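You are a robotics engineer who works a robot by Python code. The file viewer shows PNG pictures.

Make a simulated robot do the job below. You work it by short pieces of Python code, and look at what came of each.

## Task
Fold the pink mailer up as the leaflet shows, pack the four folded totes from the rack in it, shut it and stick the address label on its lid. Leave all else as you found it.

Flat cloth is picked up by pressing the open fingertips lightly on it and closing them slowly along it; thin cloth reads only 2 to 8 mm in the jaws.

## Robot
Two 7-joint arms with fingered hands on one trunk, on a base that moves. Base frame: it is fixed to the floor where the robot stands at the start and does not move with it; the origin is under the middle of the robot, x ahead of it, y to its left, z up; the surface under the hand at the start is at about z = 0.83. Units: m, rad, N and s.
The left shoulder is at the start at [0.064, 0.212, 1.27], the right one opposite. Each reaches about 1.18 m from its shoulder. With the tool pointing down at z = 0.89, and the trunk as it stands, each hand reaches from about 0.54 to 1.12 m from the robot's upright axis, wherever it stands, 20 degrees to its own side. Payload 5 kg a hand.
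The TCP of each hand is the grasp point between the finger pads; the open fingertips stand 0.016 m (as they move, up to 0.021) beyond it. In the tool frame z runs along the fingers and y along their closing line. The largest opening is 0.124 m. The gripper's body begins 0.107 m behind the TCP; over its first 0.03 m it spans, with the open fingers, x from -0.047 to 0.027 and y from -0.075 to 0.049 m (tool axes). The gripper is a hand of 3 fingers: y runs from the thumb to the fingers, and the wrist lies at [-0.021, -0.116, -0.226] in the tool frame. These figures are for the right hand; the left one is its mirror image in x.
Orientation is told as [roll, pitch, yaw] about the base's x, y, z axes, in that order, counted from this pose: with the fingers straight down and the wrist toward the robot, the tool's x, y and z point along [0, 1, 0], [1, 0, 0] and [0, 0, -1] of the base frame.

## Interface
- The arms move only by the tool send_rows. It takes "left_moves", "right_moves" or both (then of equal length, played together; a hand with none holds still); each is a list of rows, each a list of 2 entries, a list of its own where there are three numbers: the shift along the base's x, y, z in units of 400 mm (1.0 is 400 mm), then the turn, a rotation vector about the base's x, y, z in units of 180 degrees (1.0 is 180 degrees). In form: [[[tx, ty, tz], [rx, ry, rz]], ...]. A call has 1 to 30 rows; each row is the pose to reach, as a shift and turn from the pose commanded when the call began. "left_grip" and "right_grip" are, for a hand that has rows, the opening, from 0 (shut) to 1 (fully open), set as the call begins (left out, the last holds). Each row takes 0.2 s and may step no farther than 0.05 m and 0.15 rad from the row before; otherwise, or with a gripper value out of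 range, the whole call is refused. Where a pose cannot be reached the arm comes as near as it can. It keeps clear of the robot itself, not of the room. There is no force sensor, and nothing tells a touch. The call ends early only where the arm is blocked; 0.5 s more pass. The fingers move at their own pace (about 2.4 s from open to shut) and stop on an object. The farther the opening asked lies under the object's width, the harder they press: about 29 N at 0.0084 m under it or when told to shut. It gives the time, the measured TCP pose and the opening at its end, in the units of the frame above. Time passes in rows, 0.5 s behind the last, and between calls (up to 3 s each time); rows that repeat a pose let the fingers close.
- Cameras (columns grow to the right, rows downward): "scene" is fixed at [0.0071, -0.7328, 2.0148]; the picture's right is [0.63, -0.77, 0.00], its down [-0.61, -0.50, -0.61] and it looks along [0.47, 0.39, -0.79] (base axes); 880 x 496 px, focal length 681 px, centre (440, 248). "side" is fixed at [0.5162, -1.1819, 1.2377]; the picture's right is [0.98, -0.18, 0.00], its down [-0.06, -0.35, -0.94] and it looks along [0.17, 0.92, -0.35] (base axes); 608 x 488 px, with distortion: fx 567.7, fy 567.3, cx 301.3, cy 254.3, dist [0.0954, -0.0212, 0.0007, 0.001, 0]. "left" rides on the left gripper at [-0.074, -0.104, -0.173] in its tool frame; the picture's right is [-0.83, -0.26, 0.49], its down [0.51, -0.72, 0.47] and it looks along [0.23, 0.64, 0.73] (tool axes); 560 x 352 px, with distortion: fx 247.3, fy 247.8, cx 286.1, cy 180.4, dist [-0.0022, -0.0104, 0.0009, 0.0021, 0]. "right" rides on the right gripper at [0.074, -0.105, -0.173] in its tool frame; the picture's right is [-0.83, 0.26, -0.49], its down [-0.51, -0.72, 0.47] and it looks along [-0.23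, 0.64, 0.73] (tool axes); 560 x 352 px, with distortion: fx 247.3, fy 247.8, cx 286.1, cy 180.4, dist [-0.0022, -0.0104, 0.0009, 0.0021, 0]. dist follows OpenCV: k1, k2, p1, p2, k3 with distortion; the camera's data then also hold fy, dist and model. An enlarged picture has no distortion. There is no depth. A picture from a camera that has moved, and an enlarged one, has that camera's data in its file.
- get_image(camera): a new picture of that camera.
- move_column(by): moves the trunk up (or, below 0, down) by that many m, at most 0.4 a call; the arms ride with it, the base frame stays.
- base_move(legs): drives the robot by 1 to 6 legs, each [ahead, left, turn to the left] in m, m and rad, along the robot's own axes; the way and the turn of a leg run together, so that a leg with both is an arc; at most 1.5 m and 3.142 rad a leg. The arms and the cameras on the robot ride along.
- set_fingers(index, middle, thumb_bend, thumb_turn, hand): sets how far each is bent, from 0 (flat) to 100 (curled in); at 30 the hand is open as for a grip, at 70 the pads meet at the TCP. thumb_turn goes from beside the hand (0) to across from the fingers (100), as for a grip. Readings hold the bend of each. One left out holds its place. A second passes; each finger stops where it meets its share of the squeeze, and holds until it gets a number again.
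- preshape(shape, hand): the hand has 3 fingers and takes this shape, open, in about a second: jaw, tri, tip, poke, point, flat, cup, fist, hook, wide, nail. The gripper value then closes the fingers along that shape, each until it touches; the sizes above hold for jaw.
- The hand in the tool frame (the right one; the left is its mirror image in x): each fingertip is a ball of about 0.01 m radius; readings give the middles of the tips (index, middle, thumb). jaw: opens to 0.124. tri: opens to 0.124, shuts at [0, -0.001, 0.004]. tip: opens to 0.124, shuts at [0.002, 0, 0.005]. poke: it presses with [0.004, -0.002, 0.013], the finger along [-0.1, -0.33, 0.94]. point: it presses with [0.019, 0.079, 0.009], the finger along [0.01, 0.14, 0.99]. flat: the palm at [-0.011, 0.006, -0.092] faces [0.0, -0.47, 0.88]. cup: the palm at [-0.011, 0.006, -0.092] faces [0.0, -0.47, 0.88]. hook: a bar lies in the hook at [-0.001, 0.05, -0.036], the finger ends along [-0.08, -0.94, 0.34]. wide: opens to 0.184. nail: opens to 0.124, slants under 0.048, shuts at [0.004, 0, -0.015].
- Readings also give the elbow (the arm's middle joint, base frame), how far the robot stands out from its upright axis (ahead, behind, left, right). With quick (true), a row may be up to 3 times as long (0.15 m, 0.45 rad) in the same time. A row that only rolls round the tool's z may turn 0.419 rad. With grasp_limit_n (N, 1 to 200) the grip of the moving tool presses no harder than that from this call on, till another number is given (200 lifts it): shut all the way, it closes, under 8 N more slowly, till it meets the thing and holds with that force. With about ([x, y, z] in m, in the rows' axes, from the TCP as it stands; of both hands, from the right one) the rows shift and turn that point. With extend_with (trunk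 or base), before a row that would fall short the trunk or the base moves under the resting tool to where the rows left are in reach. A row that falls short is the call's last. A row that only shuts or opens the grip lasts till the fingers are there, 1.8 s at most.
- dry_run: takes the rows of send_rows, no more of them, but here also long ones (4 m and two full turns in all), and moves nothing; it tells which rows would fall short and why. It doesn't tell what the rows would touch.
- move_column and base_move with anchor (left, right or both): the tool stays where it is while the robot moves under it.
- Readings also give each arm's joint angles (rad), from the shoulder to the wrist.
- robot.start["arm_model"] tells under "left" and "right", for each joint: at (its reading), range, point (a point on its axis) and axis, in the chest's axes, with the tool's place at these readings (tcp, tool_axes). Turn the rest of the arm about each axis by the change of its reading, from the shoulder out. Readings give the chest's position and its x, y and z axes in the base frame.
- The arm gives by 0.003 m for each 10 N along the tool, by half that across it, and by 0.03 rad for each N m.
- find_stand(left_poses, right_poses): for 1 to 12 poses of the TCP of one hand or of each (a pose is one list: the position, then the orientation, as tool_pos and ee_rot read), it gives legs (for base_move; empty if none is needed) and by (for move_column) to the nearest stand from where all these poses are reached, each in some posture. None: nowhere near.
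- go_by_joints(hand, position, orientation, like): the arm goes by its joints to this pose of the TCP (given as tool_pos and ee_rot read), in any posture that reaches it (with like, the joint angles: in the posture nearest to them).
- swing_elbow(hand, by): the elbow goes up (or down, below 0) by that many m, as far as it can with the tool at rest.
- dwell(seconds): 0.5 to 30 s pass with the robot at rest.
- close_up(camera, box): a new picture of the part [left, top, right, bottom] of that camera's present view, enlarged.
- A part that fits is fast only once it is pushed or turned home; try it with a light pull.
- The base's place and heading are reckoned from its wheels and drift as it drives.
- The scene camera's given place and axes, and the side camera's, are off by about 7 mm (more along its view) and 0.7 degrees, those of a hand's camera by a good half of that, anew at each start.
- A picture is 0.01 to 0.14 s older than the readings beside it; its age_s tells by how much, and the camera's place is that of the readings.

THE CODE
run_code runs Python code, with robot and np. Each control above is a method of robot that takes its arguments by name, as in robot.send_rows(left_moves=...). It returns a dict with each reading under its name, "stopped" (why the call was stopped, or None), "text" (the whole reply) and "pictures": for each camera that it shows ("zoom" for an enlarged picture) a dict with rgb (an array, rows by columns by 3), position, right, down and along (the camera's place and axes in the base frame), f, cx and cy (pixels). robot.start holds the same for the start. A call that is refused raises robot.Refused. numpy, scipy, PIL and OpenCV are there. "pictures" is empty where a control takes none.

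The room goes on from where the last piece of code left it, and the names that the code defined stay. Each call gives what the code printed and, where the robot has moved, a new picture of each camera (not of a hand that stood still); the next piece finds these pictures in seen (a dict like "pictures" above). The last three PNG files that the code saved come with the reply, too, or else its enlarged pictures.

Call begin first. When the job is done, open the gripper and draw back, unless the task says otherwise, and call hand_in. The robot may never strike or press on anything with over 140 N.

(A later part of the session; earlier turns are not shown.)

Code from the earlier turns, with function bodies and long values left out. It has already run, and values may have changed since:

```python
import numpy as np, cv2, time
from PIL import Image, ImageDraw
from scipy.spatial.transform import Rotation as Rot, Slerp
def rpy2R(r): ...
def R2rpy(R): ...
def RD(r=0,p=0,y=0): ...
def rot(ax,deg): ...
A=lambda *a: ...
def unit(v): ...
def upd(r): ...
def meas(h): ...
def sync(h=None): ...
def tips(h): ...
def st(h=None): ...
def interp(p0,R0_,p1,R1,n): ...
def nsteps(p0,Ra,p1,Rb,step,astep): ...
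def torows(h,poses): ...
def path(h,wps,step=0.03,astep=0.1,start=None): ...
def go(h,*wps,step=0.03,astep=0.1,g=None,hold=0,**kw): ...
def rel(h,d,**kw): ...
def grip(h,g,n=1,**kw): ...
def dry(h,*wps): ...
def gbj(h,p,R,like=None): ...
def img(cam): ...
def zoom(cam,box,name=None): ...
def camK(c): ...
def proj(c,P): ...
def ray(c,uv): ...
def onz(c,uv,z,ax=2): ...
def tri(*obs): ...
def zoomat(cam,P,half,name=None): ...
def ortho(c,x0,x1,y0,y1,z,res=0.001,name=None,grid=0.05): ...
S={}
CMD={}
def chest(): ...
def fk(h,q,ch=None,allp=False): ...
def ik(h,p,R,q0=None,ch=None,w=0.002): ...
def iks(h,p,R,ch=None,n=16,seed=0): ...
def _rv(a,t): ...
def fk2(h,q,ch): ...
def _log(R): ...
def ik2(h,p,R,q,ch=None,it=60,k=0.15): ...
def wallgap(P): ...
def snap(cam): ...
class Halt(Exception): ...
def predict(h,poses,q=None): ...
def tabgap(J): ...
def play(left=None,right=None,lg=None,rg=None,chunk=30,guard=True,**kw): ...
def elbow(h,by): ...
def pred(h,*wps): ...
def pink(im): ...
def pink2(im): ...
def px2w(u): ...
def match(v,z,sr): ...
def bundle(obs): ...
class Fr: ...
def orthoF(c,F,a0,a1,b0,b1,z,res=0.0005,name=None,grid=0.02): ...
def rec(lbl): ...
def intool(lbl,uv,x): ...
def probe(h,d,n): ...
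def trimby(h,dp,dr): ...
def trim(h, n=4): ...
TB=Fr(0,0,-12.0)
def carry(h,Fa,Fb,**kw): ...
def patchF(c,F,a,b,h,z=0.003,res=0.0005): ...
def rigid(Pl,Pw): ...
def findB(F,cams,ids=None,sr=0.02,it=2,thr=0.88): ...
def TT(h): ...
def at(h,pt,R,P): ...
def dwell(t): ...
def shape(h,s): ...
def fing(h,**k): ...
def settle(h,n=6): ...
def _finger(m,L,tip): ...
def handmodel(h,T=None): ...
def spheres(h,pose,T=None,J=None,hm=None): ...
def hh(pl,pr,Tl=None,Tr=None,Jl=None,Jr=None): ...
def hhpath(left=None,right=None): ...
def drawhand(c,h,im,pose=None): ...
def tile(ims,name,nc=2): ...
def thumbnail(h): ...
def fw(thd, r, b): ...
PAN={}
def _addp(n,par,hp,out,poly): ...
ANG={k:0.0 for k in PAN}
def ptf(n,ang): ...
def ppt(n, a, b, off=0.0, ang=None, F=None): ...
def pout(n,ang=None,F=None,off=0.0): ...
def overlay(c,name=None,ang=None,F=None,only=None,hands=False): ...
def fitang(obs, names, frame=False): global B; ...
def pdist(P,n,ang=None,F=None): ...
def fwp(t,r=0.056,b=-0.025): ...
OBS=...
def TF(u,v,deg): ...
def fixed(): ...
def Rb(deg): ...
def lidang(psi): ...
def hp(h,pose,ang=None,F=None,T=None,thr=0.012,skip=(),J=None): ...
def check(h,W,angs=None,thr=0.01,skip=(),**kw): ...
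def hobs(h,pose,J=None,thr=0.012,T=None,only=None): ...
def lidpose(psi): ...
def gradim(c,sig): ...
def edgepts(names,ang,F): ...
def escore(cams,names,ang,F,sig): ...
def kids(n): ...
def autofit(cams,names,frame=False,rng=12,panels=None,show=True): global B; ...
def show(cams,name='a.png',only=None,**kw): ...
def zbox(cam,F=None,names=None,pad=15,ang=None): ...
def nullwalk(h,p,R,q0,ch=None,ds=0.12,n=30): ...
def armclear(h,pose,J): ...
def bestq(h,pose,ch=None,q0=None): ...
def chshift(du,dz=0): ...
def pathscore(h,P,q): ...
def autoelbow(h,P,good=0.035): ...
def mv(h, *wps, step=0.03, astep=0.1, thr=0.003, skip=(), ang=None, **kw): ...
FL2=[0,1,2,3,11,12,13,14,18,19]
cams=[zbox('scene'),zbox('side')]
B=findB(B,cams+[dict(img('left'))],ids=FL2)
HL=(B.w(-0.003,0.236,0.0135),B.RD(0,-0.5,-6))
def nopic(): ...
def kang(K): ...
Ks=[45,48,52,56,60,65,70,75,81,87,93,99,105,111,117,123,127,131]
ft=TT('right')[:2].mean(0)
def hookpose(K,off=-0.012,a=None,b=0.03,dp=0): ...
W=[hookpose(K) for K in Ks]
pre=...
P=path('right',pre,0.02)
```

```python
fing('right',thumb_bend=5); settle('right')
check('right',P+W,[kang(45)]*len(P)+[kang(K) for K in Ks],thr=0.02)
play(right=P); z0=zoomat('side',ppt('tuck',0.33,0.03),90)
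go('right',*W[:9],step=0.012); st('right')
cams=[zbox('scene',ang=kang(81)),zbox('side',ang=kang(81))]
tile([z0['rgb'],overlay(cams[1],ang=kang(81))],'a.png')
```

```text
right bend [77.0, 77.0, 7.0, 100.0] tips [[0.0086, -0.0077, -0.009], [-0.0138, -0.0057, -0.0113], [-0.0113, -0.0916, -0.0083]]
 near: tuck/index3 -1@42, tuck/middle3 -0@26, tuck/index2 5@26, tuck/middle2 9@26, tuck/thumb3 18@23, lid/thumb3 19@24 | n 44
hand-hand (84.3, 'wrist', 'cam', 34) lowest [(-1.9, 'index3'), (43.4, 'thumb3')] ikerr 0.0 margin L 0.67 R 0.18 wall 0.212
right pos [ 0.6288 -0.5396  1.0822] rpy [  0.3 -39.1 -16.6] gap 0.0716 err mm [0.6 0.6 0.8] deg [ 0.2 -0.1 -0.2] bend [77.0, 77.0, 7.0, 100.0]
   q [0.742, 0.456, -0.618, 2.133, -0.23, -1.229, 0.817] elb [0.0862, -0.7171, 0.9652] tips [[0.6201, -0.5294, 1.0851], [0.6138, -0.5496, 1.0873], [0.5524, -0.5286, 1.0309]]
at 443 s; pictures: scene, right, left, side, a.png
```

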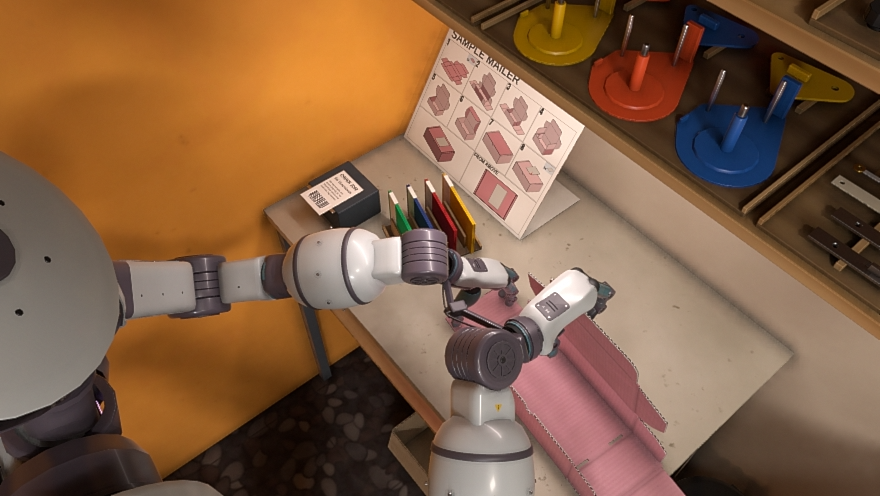

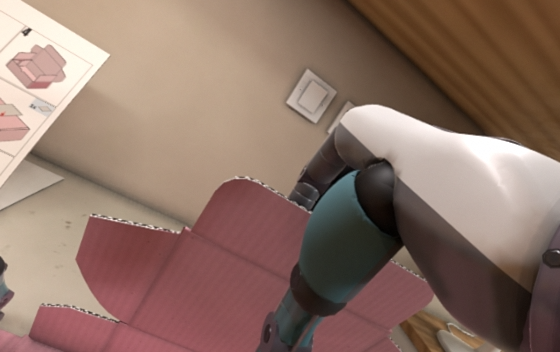

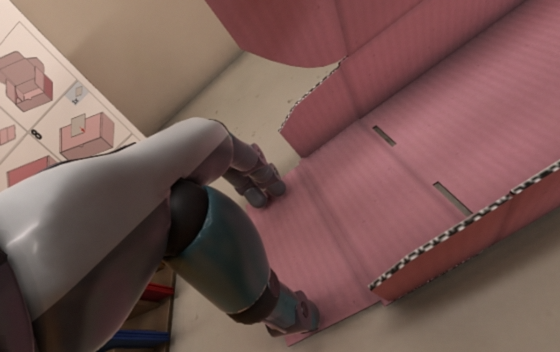

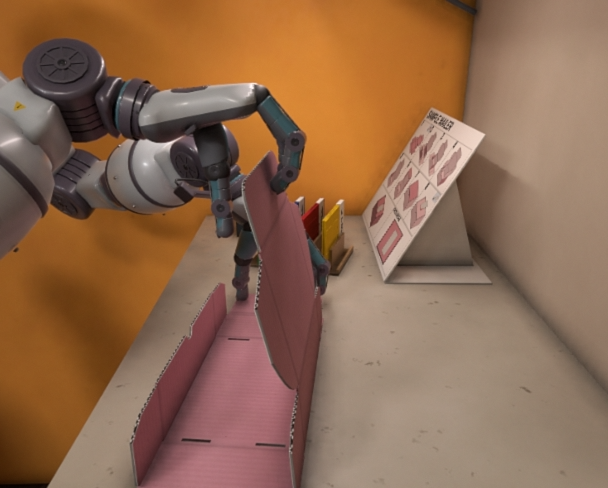

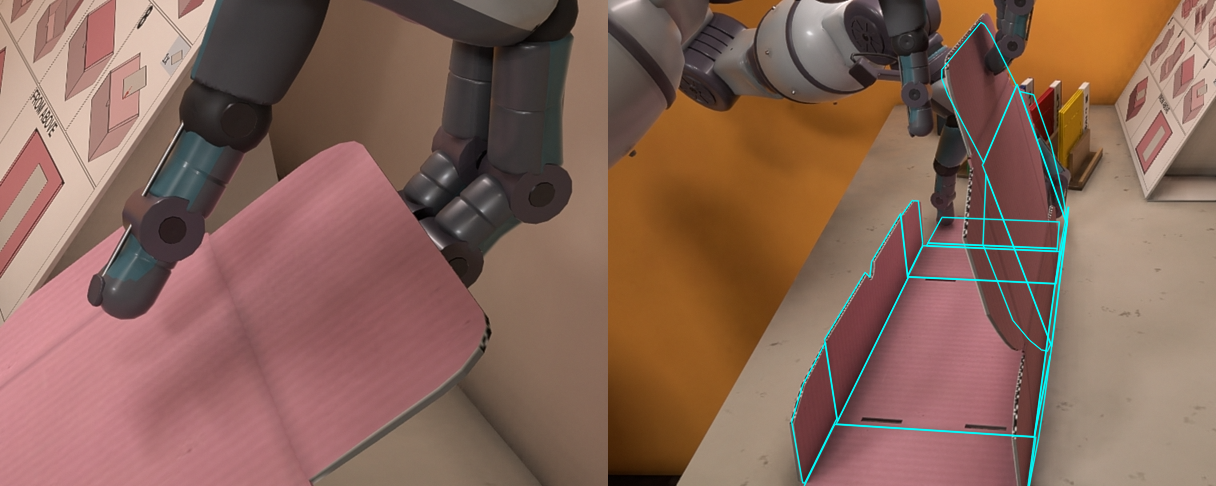

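```python
ANG.update(K=92,lid=14,tuck=4); cams.append(dict(img('left')))
autofit(cams,['K','lid','tuck'],rng=7); show(cams[1:],only=['K','eKL','eKR','lid','tuck','wL','wR'])
```

```text
{'K': 98.0, 'lid': 19.0, 'tuck': -2.8} Fr(0.5773,-0.5593,-16.23) uv [ 0.681  -0.4271]
<string>:32: RuntimeWarning: invalid value encountered in cast
at 443 s; pictures: a.png
```

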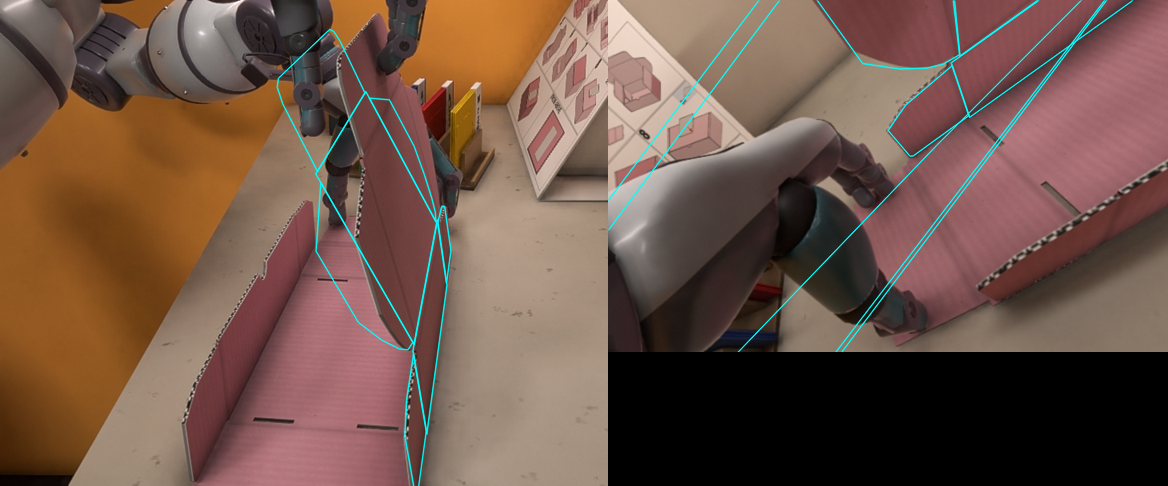

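```python
ANG.update(K=98,lid=5,tuck=2); autofit(cams[:2],['K','lid','tuck'],rng=5); show(cams[:2],only=['K','eKL','eKR','lid','tuck','wL','wR'])
```

```text
{'K': 98.0, 'lid': 5.0, 'tuck': 3.0} Fr(0.5773,-0.5593,-16.23) uv [ 0.681  -0.4271]
at 443 s; pictures: a.png
```

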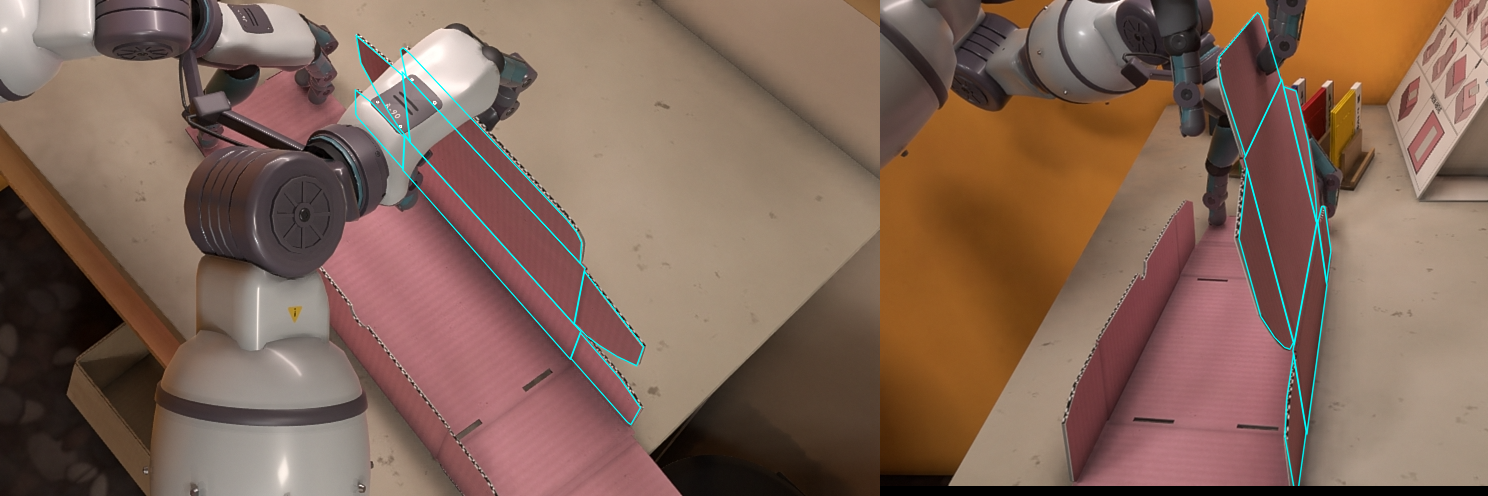

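```python
def kang(K): return {'K':K,'lid':5.0,'tuck':3.0}
def hookpose(K,off=-0.012,a=0.338,b=0.03,dp=0):
    an=kang(K); T=sum(an.values()); pit=np.interp(T,[40,106,140],[-4,-39,-50])+dp
    return at('right',ft,B.RD(0,pit,0),ppt('tuck',a,b,off,an))
Ks=[102,106,110,114,118,122,125,128]; W=[hookpose(K) for K in Ks]
check('right',W,[kang(K) for K in Ks],thr=0.02)
go('right',*W,step=0.012); ANG.update(kang(128)); c1_=[zbox('scene'),zbox('side')]; autofit(c1_,['K','lid','tuck'],rng=4); i1=overlay(c1_[1])
go('right',*[hookpose(K) for K in range(124,82,-5)],step=0.015); ANG.update(K=90,lid=0,tuck=0)
c2_=[zbox('scene'),zbox('side')]; autofit(c2_,['K','lid','tuck'],rng=6); tile([i1,overlay(c2_[1])],'a.png')
```

```text
near: tuck/index3 -0@7, tuck/middle3 0@0, tuck/index2 14@0, tuck/middle2 17@0 | n 8
hand-hand (88.2, 'wrist', 'cam', 0) lowest [(-1.9, 'index3'), (128.8, 'thumb3')] ikerr 0.0 margin L 0.67 R 0.18 wall 0.213
{'K': 125.0, 'lid': 7.4, 'tuck': 6.4} Fr(0.5773,-0.5593,-16.23) uv [ 0.681  -0.4271]
{'K': 85.0, 'lid': 4.6, 'tuck': -1.2} Fr(0.5773,-0.5593,-16.23) uv [ 0.681  -0.4271]
at 451 s; pictures: scene, right, side, a.png
```

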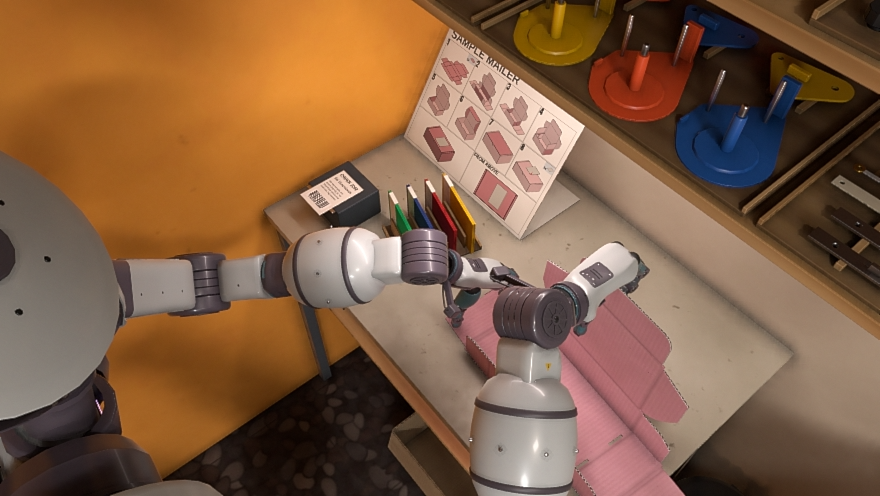

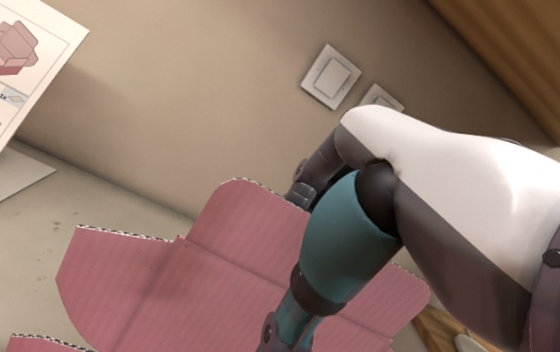

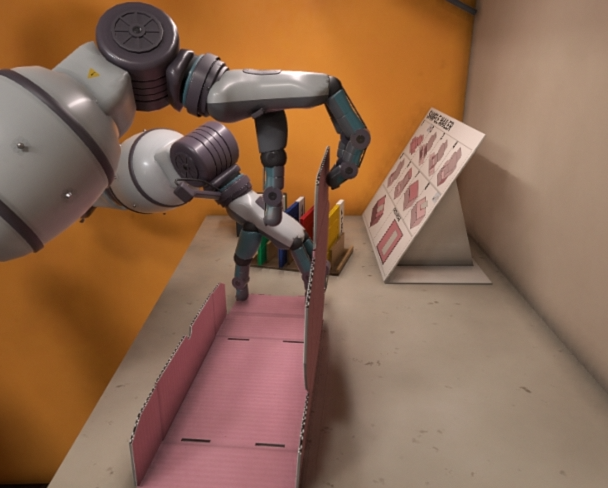

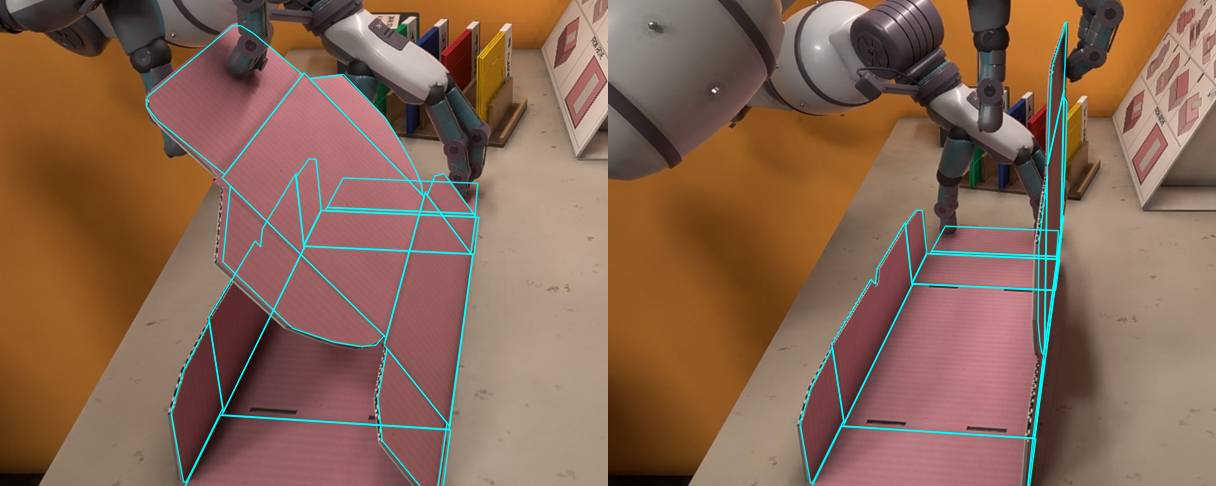

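```python
go('right',hookpose(80),hookpose(75),step=0.015); dwell(2)
ANG.update(K=86,lid=0,tuck=0); cams=[zbox('scene'),zbox('side')]
z=zoomat('side',B.w(0.07,-0.15,0.09),110); autofit(cams+[z],['F','K','lid','tuck'],rng=4); show([cams[0],z],only=['F','eFR','K','eKR','eKL','wR','wL','tuck'])
```

```text
{'F': 89.3, 'K': 84.0, 'lid': 4.0, 'tuck': -4.6} Fr(0.5773,-0.5593,-16.23) uv [ 0.681  -0.4271]
at 454 s; pictures: scene, right, side, a.png
```

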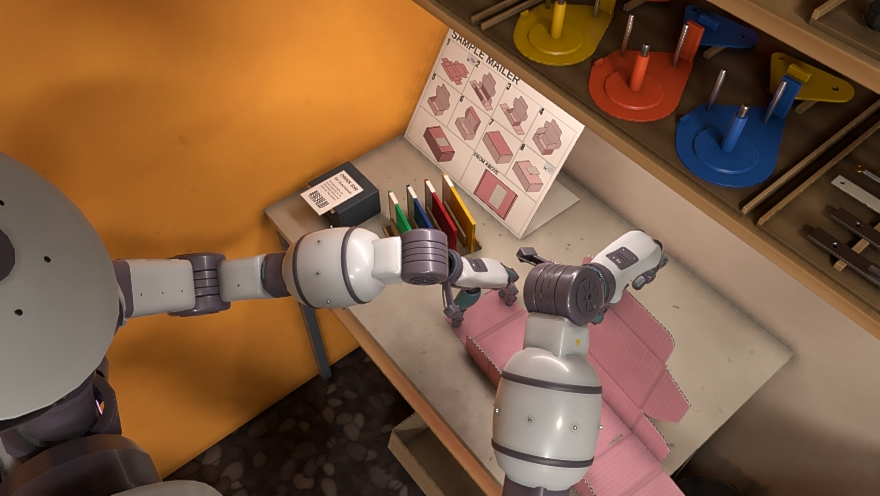

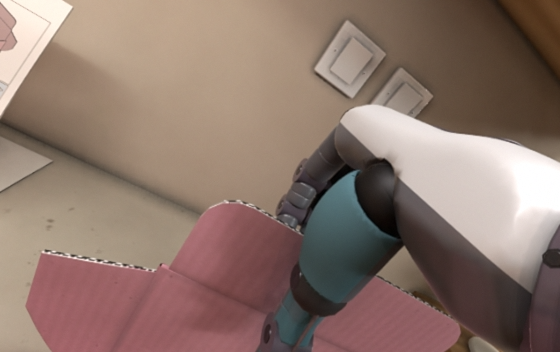

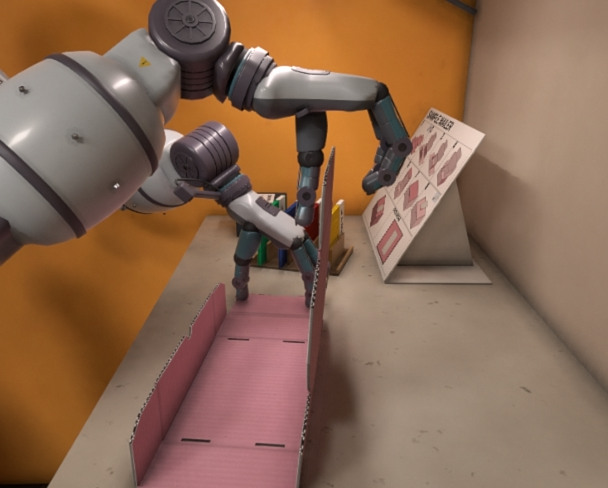

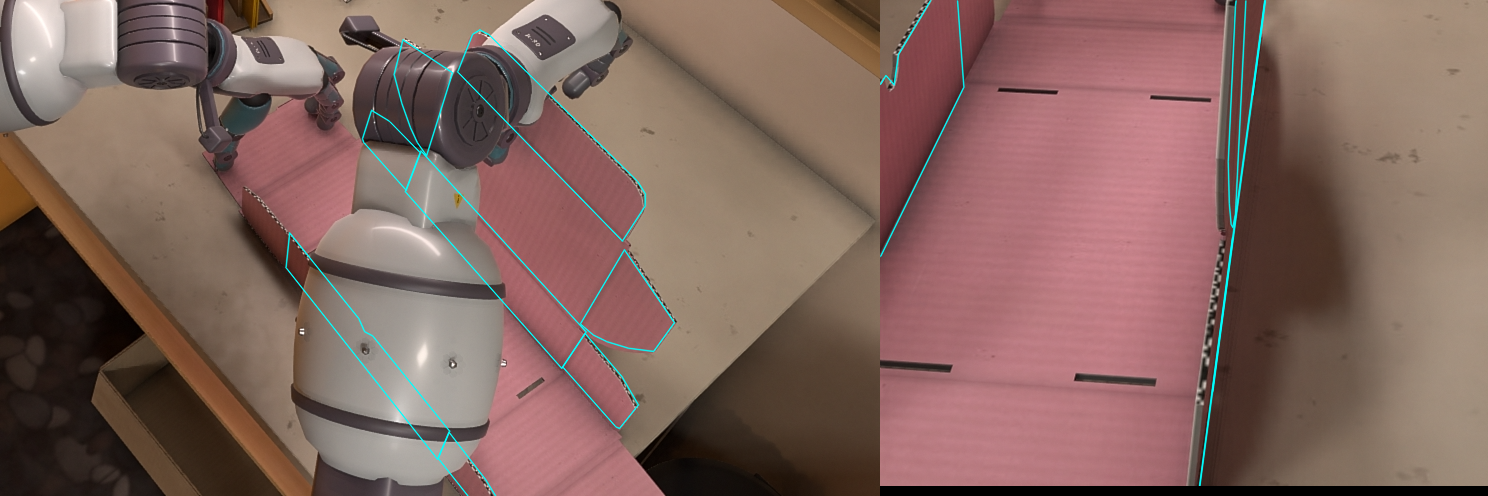

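```python
ANG.update(F=89,K=87,lid=0,tuck=0)
go('right',hookpose(79)); fing('right',index=8,middle=8); settle('right')
mv('right',CMD['right'][0]+B.R@A(-0.07,0,0.015),(B.w(-0.08,-0.12,0.24),B.RD(0,-15,25)),(B.w(-0.15,-0.24,0.13),B.RD(0,-5,55)))
shape('right','point'); settle('right')
rel('left',(0,0,0.11),step=0.015); grip('left',1.0)
HL=(B.w(-0.005,0.045,0.0125),B.RD(0,-1.0,-72))
mv('left',(B.w(-0.005,0.045,0.125),HL[1])); mv('left',HL[0]+A(0,0,0.012),step=0.015); go('left',HL,step=0.005); st('left'); print(wallgap(S['left_elbow']))
```

```text
right bend [19.0, 18.0, 7.0, 100.0] tips [[0.0127, 0.0922, -0.0073], [-0.0161, 0.0976, -0.0017], [-0.0113, -0.0916, -0.0083]]
Traceback (most recent call last):
  File "code84", line 4, in <module>
    mv('right',CMD['right'][0]+B.R@A(-0.07,0,0.015),(B.w(-0.08,-0.12,0.24),B.RD(0,-15,25)),(B.w(-0.15,-0.24,0.13),B.RD(0,-5,55)))
    ~~^^^^^^^^^^^^^^^^^^^^^^^^^^^^^^^^^^^^^^^^^^^^^^^^^^^^^^^^^^^^^^^^^^^^^^^^^^^^^^^^^^^^^^^^^^^^^^^^^^^^^^^^^^^^^^^^^^^^^^^^^^^
Halt: right row 5 of 16: [('tuck', 'middle3', -3.1)]
at 459 s; pictures: scene, right, side
```

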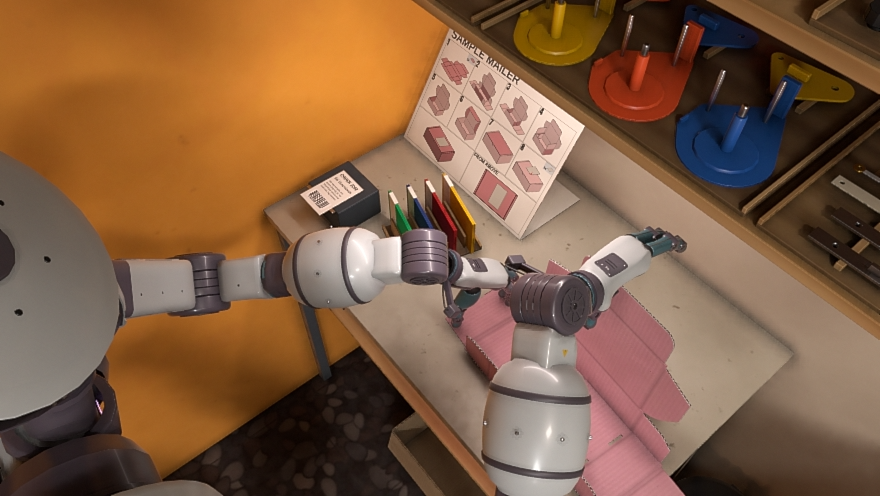

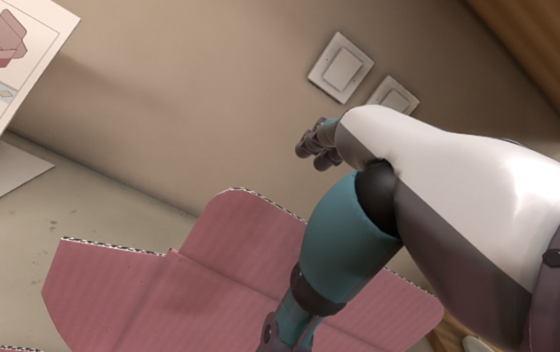

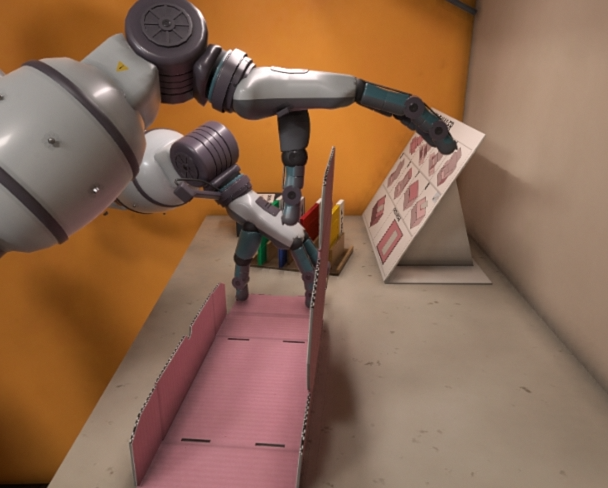

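```python
mv('right',CMD['right'][0]+B.R@A(-0.14,-0.05,0.02),(B.w(-0.10,-0.17,0.24),B.RD(0,-15,25)),(B.w(-0.15,-0.24,0.13),B.RD(0,-5,55)))
shape('right','point'); settle('right')
rel('left',(0,0,0.11),step=0.015); grip('left',1.0)
HL=(B.w(-0.005,0.045,0.0125),B.RD(0,-1.0,-72))
mv('left',(B.w(-0.005,0.045,0.125),HL[1])); mv('left',HL[0]+A(0,0,0.012),step=0.015); go('left',HL,step=0.005); st('left'); print(wallgap(S['left_elbow']))
```

```text
right bend [28.0, 100.0, 100.0, 86.0] tips [[0.0191, 0.0783, 0.0003], [-0.0137, -0.0091, -0.0688], [0.0229, 0.0367, -0.0322]]
Traceback (most recent call last):
  File "code85", line 6, in <module>
    mv('left',(B.w(-0.005,0.045,0.125),HL[1])); mv('left',HL[0]+A(0,0,0.012),step=0.015); go('left',HL,step=0.005); st('left'); print(wallgap(S['left_elbow']))
    ~~^^^^^^^^^^^^^^^^^^^^^^^^^^^^^^^^^^^^^^^^
Halt: left row 2 of 12: [('wL', 'middle2', -6.0), ('wL', 'middle3', -4.5), ('wL', 'middle1', -4.2)]
at 474 s; pictures: scene, right, left, side
```

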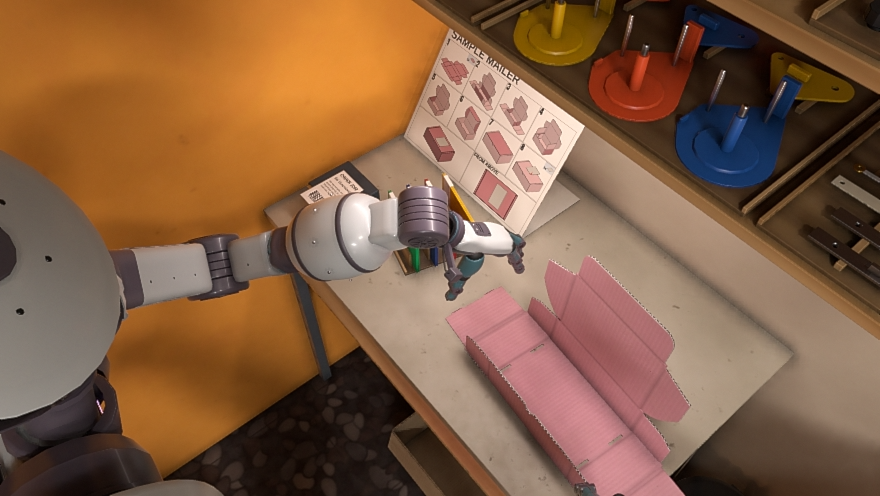

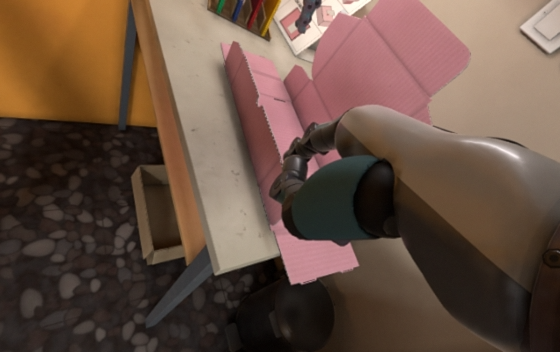

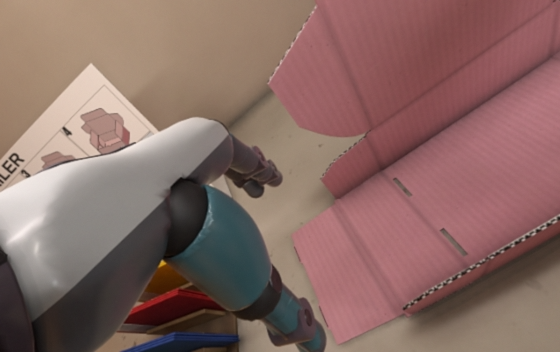

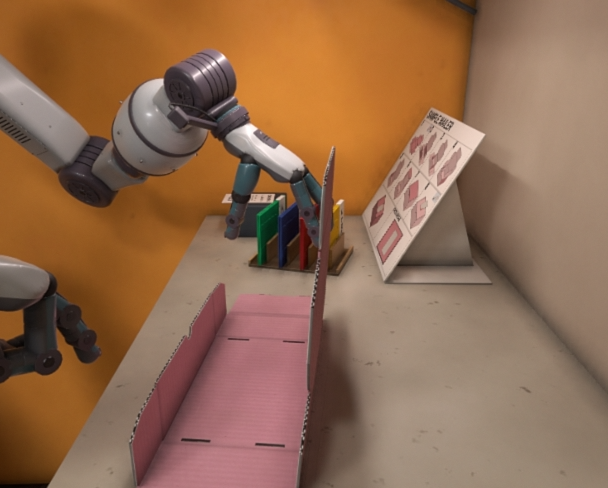

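```python
lib13=r'''
def clear1(h,pose,hm,oth,ang=None,skip=()):
    P,r,N=spheres(h,pose,None,None,hm); m=9
    for n in PAN:
        if n in skip: continue
        an={**ANG,**(ang or {})}; R,t=ptf(n,an); Q=(B.l(P)-t)@R; po=PAN[n][3]; lo,hi=po.min(0),po.max(0)
        d=np.linalg.norm(np.c_[np.maximum(0,np.maximum(lo-Q[:,:2],Q[:,:2]-hi)),Q[:,2]-0.0015],axis=1)-0.0015-r
        if d.min()<0.02: d=pdist(P,n,ang)-r
        m=min(m,d.min())
    Q=TB.l(P)
    for k,(lo,hi) in OBS.items():
        if k in skip: continue
        m=min(m,(np.linalg.norm(np.maximum(0,np.maximum(np.array(lo)-Q,Q-np.array(hi))),axis=1)-r).min())
    D=np.linalg.norm(P[:,None]-oth[0][None],axis=2)-r[:,None]-oth[1][None]
    return min(m,D.min()-0.01)
def route(h,goal,want=0.012,tries=150,skip=(),**kw):
    hm=handmodel(h); o='left' if h=='right' else 'right'; oth=spheres(o,CMD[o],None,predict(o,[CMD[o]])[0][3])
    p0,Ra=CMD[h]; p1,Rb_=goal; c0=clear1(h,CMD[h],hm,oth,skip=skip); c1=clear1(h,goal,hm,oth,skip=skip); rng=np.random.default_rng(1)
    if c1<0.002: raise Halt('goal not clear %.3f %s %s'%(c1,hp(h,goal,thr=0.004),hobs(h,goal,thr=0.004)))
    def ok(w):
        P=path(h,w,0.012,0.08)
        for i in list(range(0,len(P),4))+list(range(len(P))):
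            need=min(want,c0-0.001+0.002*i,c1-0.001+0.002*(len(P)-1-i))
            if clear1(h,P[i],hm,oth,skip=skip)<need: return False
        return True
    def Rt(t): return Rot.from_rotvec(Rot.from_matrix(Rb_@Ra.T).as_rotvec()*t).as_matrix()@Ra
    C=[[goal]]
    for k in range(tries):
        s=0.04+0.12*k/tries; off=lambda:B.R@(rng.normal(size=3)*s*0.7+A(-0.4*s,0,0.8*s))
        if k%3==0: t=rng.uniform(0.2,0.8); C.append([(p0+(p1-p0)*t+off(),Rt(t)),goal])
        elif k%3==1: C.append([(p0+off(),Rt(rng.uniform(0,0.3))),(p1+off(),Rt(rng.uniform(0.7,1))),goal])
        else:
            z=max(p0[2],p1[2])+abs(rng.normal())*s; C.append([(A(p0[0],p0[1],z),Ra),(A(p0[0],p0[1],z)/2+A(p1[0],p1[1],z)/2+B.R@A(-abs(rng.normal())*s,0,0),Rt(0.5)),(A(p1[0],p1[1],z),Rb_),goal])
    for w in C:
        if ok(w):
            o_=predict(h,path(h,w,0.03,0.1))
            if max(x[1] for x in o_)>0.005: continue
            print('route',h,'vias',len(w)-1); return mv(h,*w,step=0.025,thr=0.0,skip=skip,**kw)
    raise Halt('no route')
'''
open('lib13.py','w').write(lib13); exec(lib13)
t=time.time(); route('left',(HL[0]+A(0,0,0.025),HL[1])); print(time.time()-t); trim('left',2); go('left',HL,step=0.005); st('left'); print(wallgap(S['left_elbow']))
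ix=TT('right')[0]
def earpose(h,n,t,yaw,pit=-8,r=0.054,z=0.026,off=-0.012):
    sg=1 if n[2]=='L' else -1; sa=1 if n[1]=='K' else -1
    return at(h,TT(h)[0],B.RD(0,pit,yaw),ppt(n,sa*(0.076+z),sg*(0.114+r),off,{n:t}))
ts=list(range(-8,129,8))
W=[earpose('right','eFR',t,np.interp(t,[0,90,130],[45,75,85])) for t in ts]
check('right',W,[{'eFR':max(t,0)} for t in ts],thr=0.012)
W2=[earpose('right','eKR',t,np.interp(t,[0,90,130],[98,92,88])) for t in ts]
check('right',W2,[{'eKR':max(t,0),'eFR':87} for t in ts],thr=0.012)
```

```text
route left vias 3
7.405551910400391
trim left [1.  2.1 0. ] [ 0.15 -0.28  0.34]
left pos [ 0.584 -0.514  0.846] rpy [ -0.1  -1.5 -88.4] gap 0.1173 err mm [-1.1  0.7  4. ] deg [-0.5  0.  -0.1] bend [30.0, 30.0, 33.0, 97.0]
   q [0.929, 0.288, -0.784, 1.517, 0.998, -1.227, -0.546] elb [0.3546, -0.0344, 0.9938] tips [[0.577, -0.5857, 0.8435], [0.601, -0.5848, 0.8426], [0.5813, -0.4406, 0.8414]]
0.2999808
 near: eFR/index3 -0@1, eFR/index2 1@1 | n 18
hand-hand (52.9, 'index2', 'index3', 17) lowest [(-2.1, 'middle3'), (16.7, 'index3')] ikerr 0.0 margin L 0.69 R 0.57 wall 0.301
 near: wR/palm -1@17, eKR/index2 -1@1, eKR/index3 0@1, wR/middle1 5@17, eKR/index1 11@1 | n 18
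hand-hand (42.7, 'middle2', 'index3', 17) lowest [(-2.1, 'middle3'), (15.9, 'index3')] ikerr 0.0079 margin L 0.69 R 0.35 wall 0.301
at 484 s; pictures: scene, left, side
```

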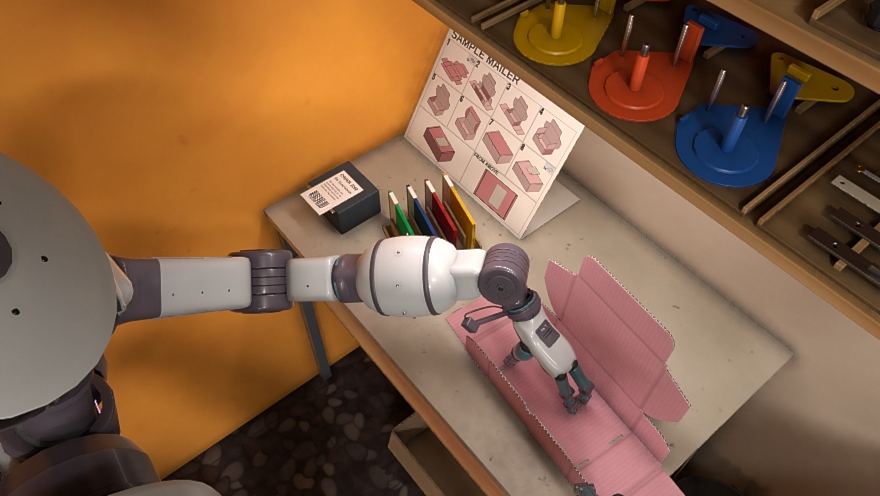

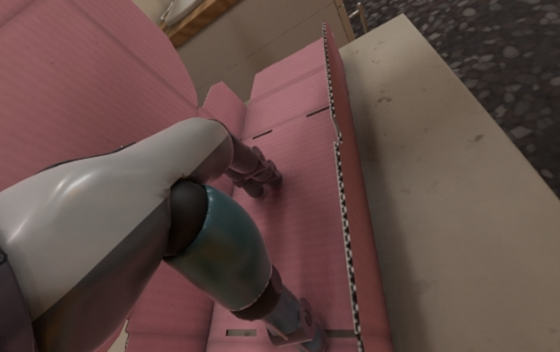

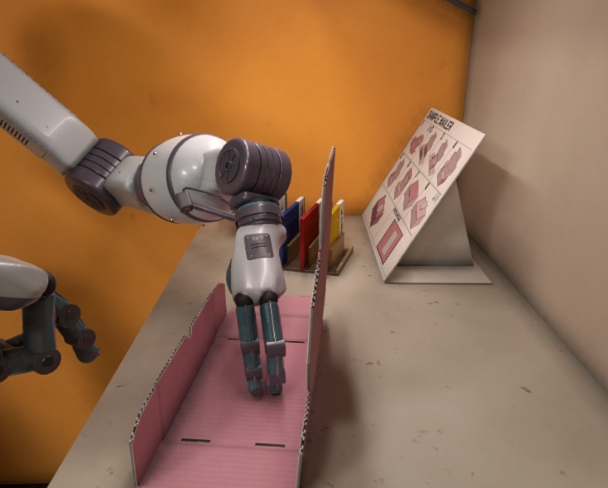

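```python
ts=list(range(-8,127,7))
W=[earpose('right','eFR',t,np.interp(t,[0,90,130],[40,75,85]),pit=-22) for t in ts]
check('right',W,[{'eFR':max(t,0)} for t in ts],thr=0.012)
route('right',earpose('right','eFR',-8,40,pit=-22,off=-0.025)); trim('right',2)
go('right',*W[:8],step=0.006); z0=zoomat('side',B.w(-0.04,-0.12,0.04),120); l0=img('left')['rgb']
go('right',*W[8:],step=0.008); l1=img('left')['rgb']
go('right',*W[::-1][:10],step=0.01); rel('right',B.R@A(-0.02,-0.06,0.01))
z1=zoomat('side',B.w(-0.04,-0.12,0.04),120)
tile([l0,l1,z0['rgb'],overlay(z1,ang={'eFR':85},only=['F','eFR','base'])],'a.png')
```

```text
near: eFR/index3 -0@2, eFR/index2 5@2 | n 20
hand-hand (54.8, 'index2', 'index3', 19) lowest [(-2.1, 'middle3'), (16.7, 'index3')] ikerr 0.0 margin L 0.69 R 0.59 wall 0.301
route right vias 0
trim right [2.  0.4 0.9] [-0.05 -0.02  0.02]
at 501 s; pictures: scene, right, left, side, a.png
```

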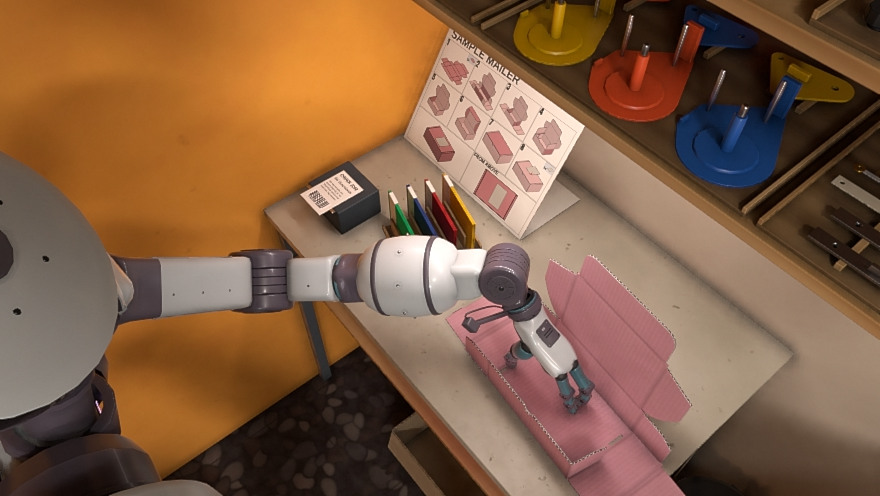

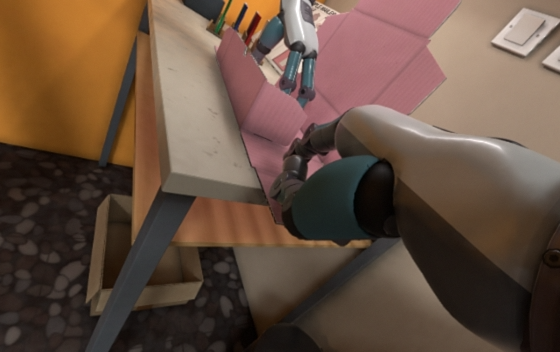

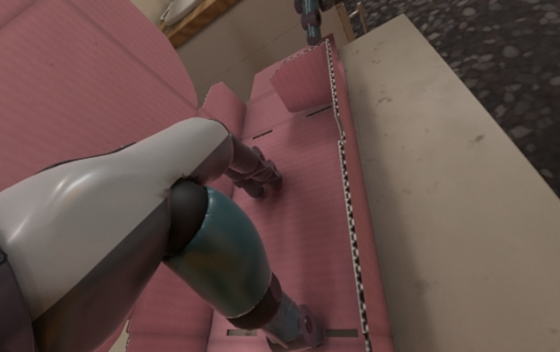

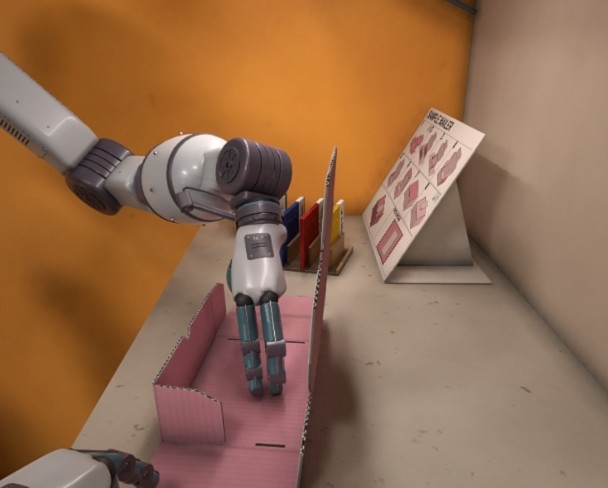

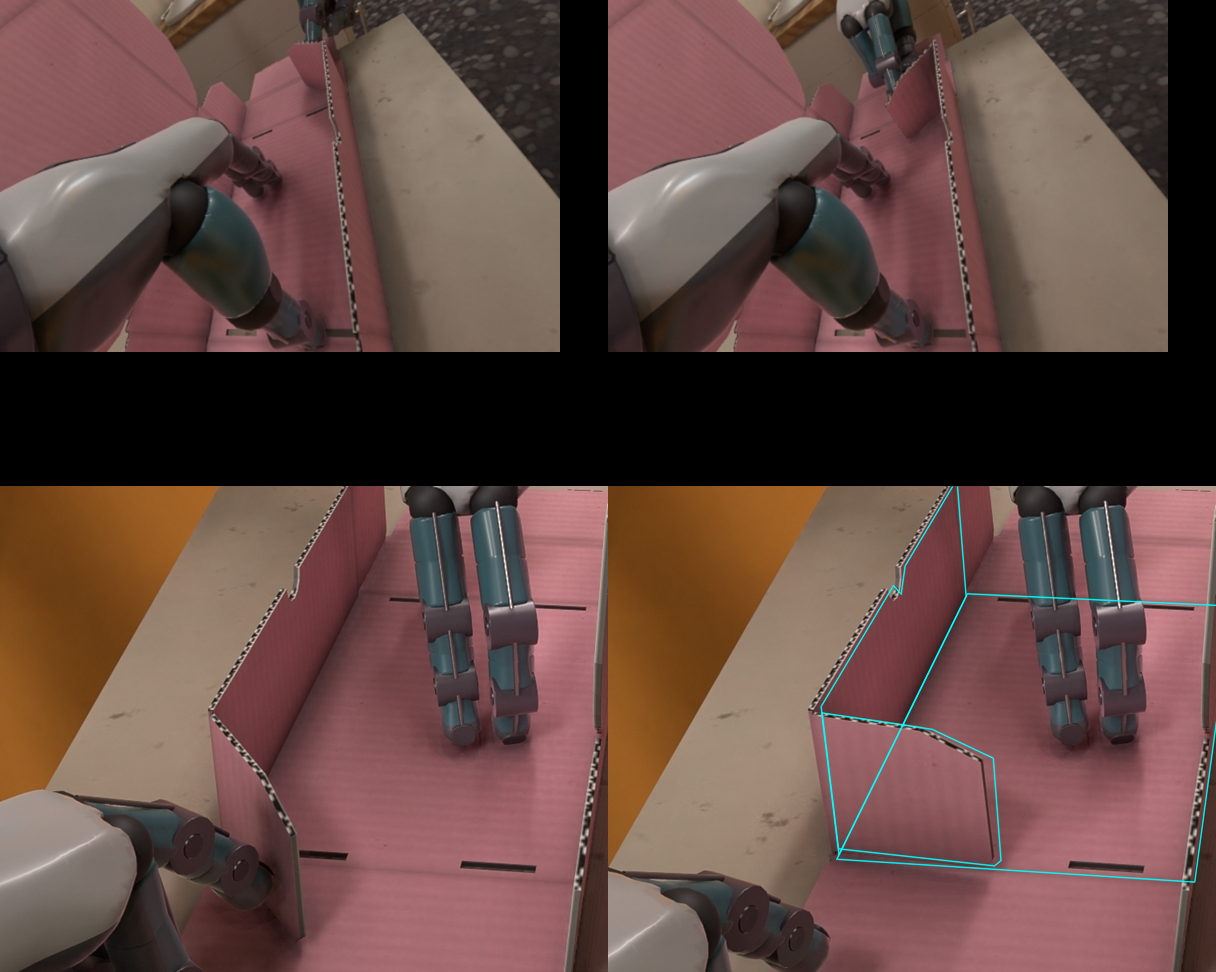

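```python
ANG.update(eFR=86,F=87)
def earpose(h,n,t,yaw,pit=-8,r=0.054,z=0.026,off=-0.012,lean=0):
    sg=1 if n[2]=='L' else -1; sa=1 if n[1]=='K' else -1
    return at(h,TT(h)[0],Rb(lean)@B.RD(0,pit,yaw),ppt(n,sa*(0.076+z),sg*(0.114+r),off,{n:t}))
W=[earpose('right','eKR',t,np.interp(t,[0,50,130],[104,85,72]),pit=-24,lean=np.interp(t,[0,60],[6,0])) for t in ts]
check('right',W,[{'eKR':max(t,0)} for t in ts],thr=0.015)
st0=earpose('right','eKR',-8,104,pit=-24,off=-0.022,lean=6)
print(robot.dry_run(right_moves=torows('right',[st0]+W))['text'])
```

```text
near: eKR/index3 0@2, eKR/index2 3@2, eFR/thumb3 13@19, oR/index3 14@3, eFR/index2 14@17, iR/thumb2 14@4 | n 20
hand-hand (44.3, 'middle2', 'index3', 19) lowest [(-1.4, 'middle3'), (14.6, 'thumb2')] ikerr 0.0935 margin L 0.69 R 0.14 wall 0.301
right hand would fall short: row 1, 2, 3, 4, 5, 6, 7 (row 1: the arm is stretched; short by 0.063 m and 0.209 rad; another posture of the arm reaches the last pose; with extend_with the robot looks for a place from which the rows are in reach)
right fingertips at the last pose, as now bent (base frame): [[0.576, -0.656, 0.859], [0.544, -0.763, 0.887], [0.545, -0.695, 0.872]]
at 503 s; pictures: scene, side
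```

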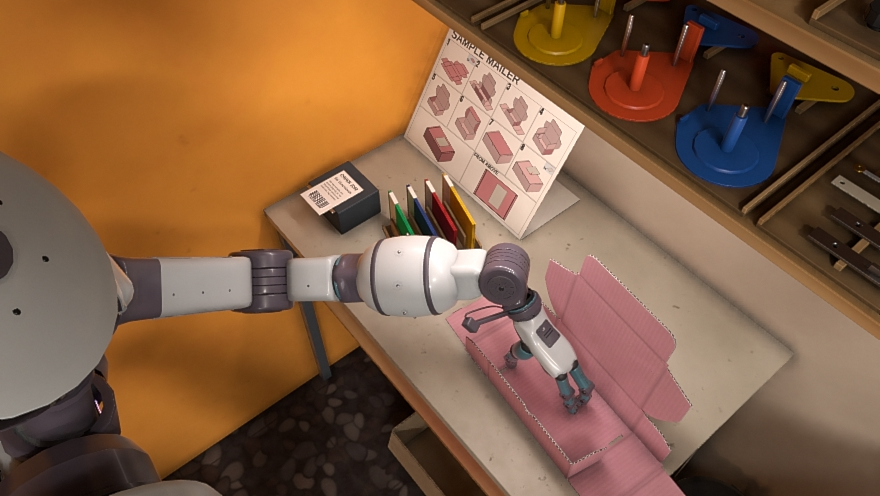

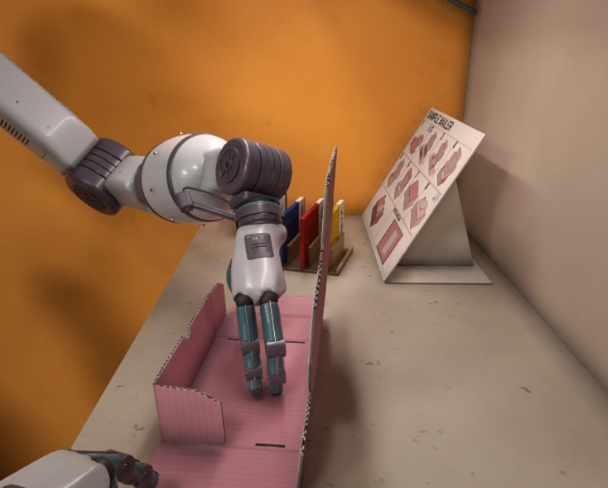

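```python
lib14=r'''
from scipy.spatial import ConvexHull
_HP={n:ConvexHull(PAN[n][3]).equations for n in PAN}
def fastclear(P,r,ang=None,oth=None,skip=(),F=None):
    # P (...,3) world, r broadcast; returns clearance per sphere
    an={**ANG,**(ang or {})}; L=(F or B).l(P); m=np.full(P.shape[:-1],9.0)
    for n in PAN:
        if n in skip: continue
        R,t=ptf(n,an); Q=(L-t)@R; E=_HP[n]; d=np.maximum(0,(Q[...,:2]@E[:,:2].T+E[:,2]).max(-1))
        m=np.minimum(m,np.hypot(d,Q[...,2]-0.0015)-0.0015)
    Q=TB.l(P)
    for k,(lo,hi) in OBS.items():
        if k in skip: continue
        m=np.minimum(m,np.linalg.norm(np.maximum(0,np.maximum(np.array(lo)-Q,Q-np.array(hi))),axis=-1))
    if oth is not None:
        for p,q in zip(oth[0][::2],oth[1][::2]): m=np.minimum(m,np.linalg.norm(P-p,axis=-1)-q-0.008)
    return m-r
def shoulder(h): return fk2(h,np.array(S[h+'_joint angles']),chest())[2][1]
def oriset(yaws,pits,rolls):
    L=[(r,p,y) for y in yaws for p in pits for r in rolls]
    return L,np.array([B.RD(*x) for x in L])
def planori(h,pt,pts,angs,ori,T=None,want=0.010,free=0.013,smooth=0.006,reach=0.90,skip=(),other=True,extra=None,pref=None):
    L,Rs=ori; P0,r,N=spheres(h,(np.zeros(3),np.eye(3)),T); pt=np.array(pt)
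    fp=[pt] if extra is None else [pt]+list(extra)
    k=np.all([np.linalg.norm(P0-x,axis=1)>free for x in fp],0); P0,r=P0[k]-pt,r[k]
    w=np.min([np.clip(np.linalg.norm(P0+pt-x,axis=1)/0.05,0.25,1) for x in fp],0)
    o='left' if h=='right' else 'right'; oth=spheres(o,CMD[o],None,predict(o,[CMD[o]])[0][3]) if other is True else other
    X=np.einsum('oij,sj->osi',Rs,P0); wr=Rs@(A(-0.021 if h=='right' else 0.021,-0.116,-0.226)-pt); sh=shoulder(h)
    q=Rot.from_matrix(Rs).as_quat(); D=2*np.arccos(np.clip(np.abs(q@q.T),0,1)); C=[];CL=[]
    for P,an in zip(pts,angs):
        cl=(fastclear(X+P,r,an,oth,skip)/w).min(1); dw=np.linalg.norm(wr+P-sh,axis=1)
        hax=Rs@A(0,0.88,0.47); bend=np.arccos(np.clip((hax*(wr+P-sh)).sum(1)/dw,-1,1))
        c=np.maximum(0,want-cl)+3*np.maximum(0,-cl)+0.5*np.maximum(0,dw-reach)+0.5*np.maximum(0,0.5-dw)+0.0008*bend**2+0.02*np.maximum(0,bend-1.75)
        if pref is not None: c=c+pref(Rs,P)
        C.append(c); CL.append(cl)
    V=C[0]; bk=[]
    for c in C[1:]:
        M=V[:,None]+smooth*(D**2*4+D*0.3); bk.append(M.argmin(0)); V=M.min(0)+c
    i=V.argmin(); I=[i]
    for b in bk[::-1]: i=b[i]; I.append(i)
    I=I[::-1]; print('ori',[tuple(int(v) for v in L[i]) for i in I],'clear',[round(float(cl[i])*1000) for cl,i in zip(CL,I)])
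    return [Rs[i] for i in I]
def densify(pt,keys,Rs,fine,fpos):
    sl=Slerp(keys,Rot.from_matrix(np.array(Rs)))
    return [(fpos(t)-sl(np.clip(t,keys[0],keys[-1])).as_matrix()@np.array(pt),sl(np.clip(t,keys[0],keys[-1])).as_matrix()) for t in fine]
'''
open('lib14.py','w').write(lib14); exec(lib14)
def earpt(n,t,r=0.057,z=0.026,off=-0.012):
    sg=1 if n[2]=='L' else -1; sa=1 if n[1]=='K' else -1
    return ppt(n,sa*(0.076+z),sg*(0.114+r),off,{n:t})
keys=[0,12,25,40,55,70,90,110,125]
t0=time.time(); ori=oriset(range(0,111,10),range(-50,21,10),range(-20,71,10))
Rs=planori('right',ix,[earpt('eKR',t) for t in keys],[{'eKR':t} for t in keys],ori); print(time.time()-t0)
```

```text
ori [(50, 10, 20), (50, 10, 20), (50, 10, 20), (50, 10, 20), (50, 10, 20), (50, 10, 20), (50, 10, 20), (50, 10, 30), (60, 10, 40)] clear [10, 13, 16, 19, 21, 21, 22, 13, 9]
4.668640851974487
at 503 s; pictures: none, as the robot has not moved
```

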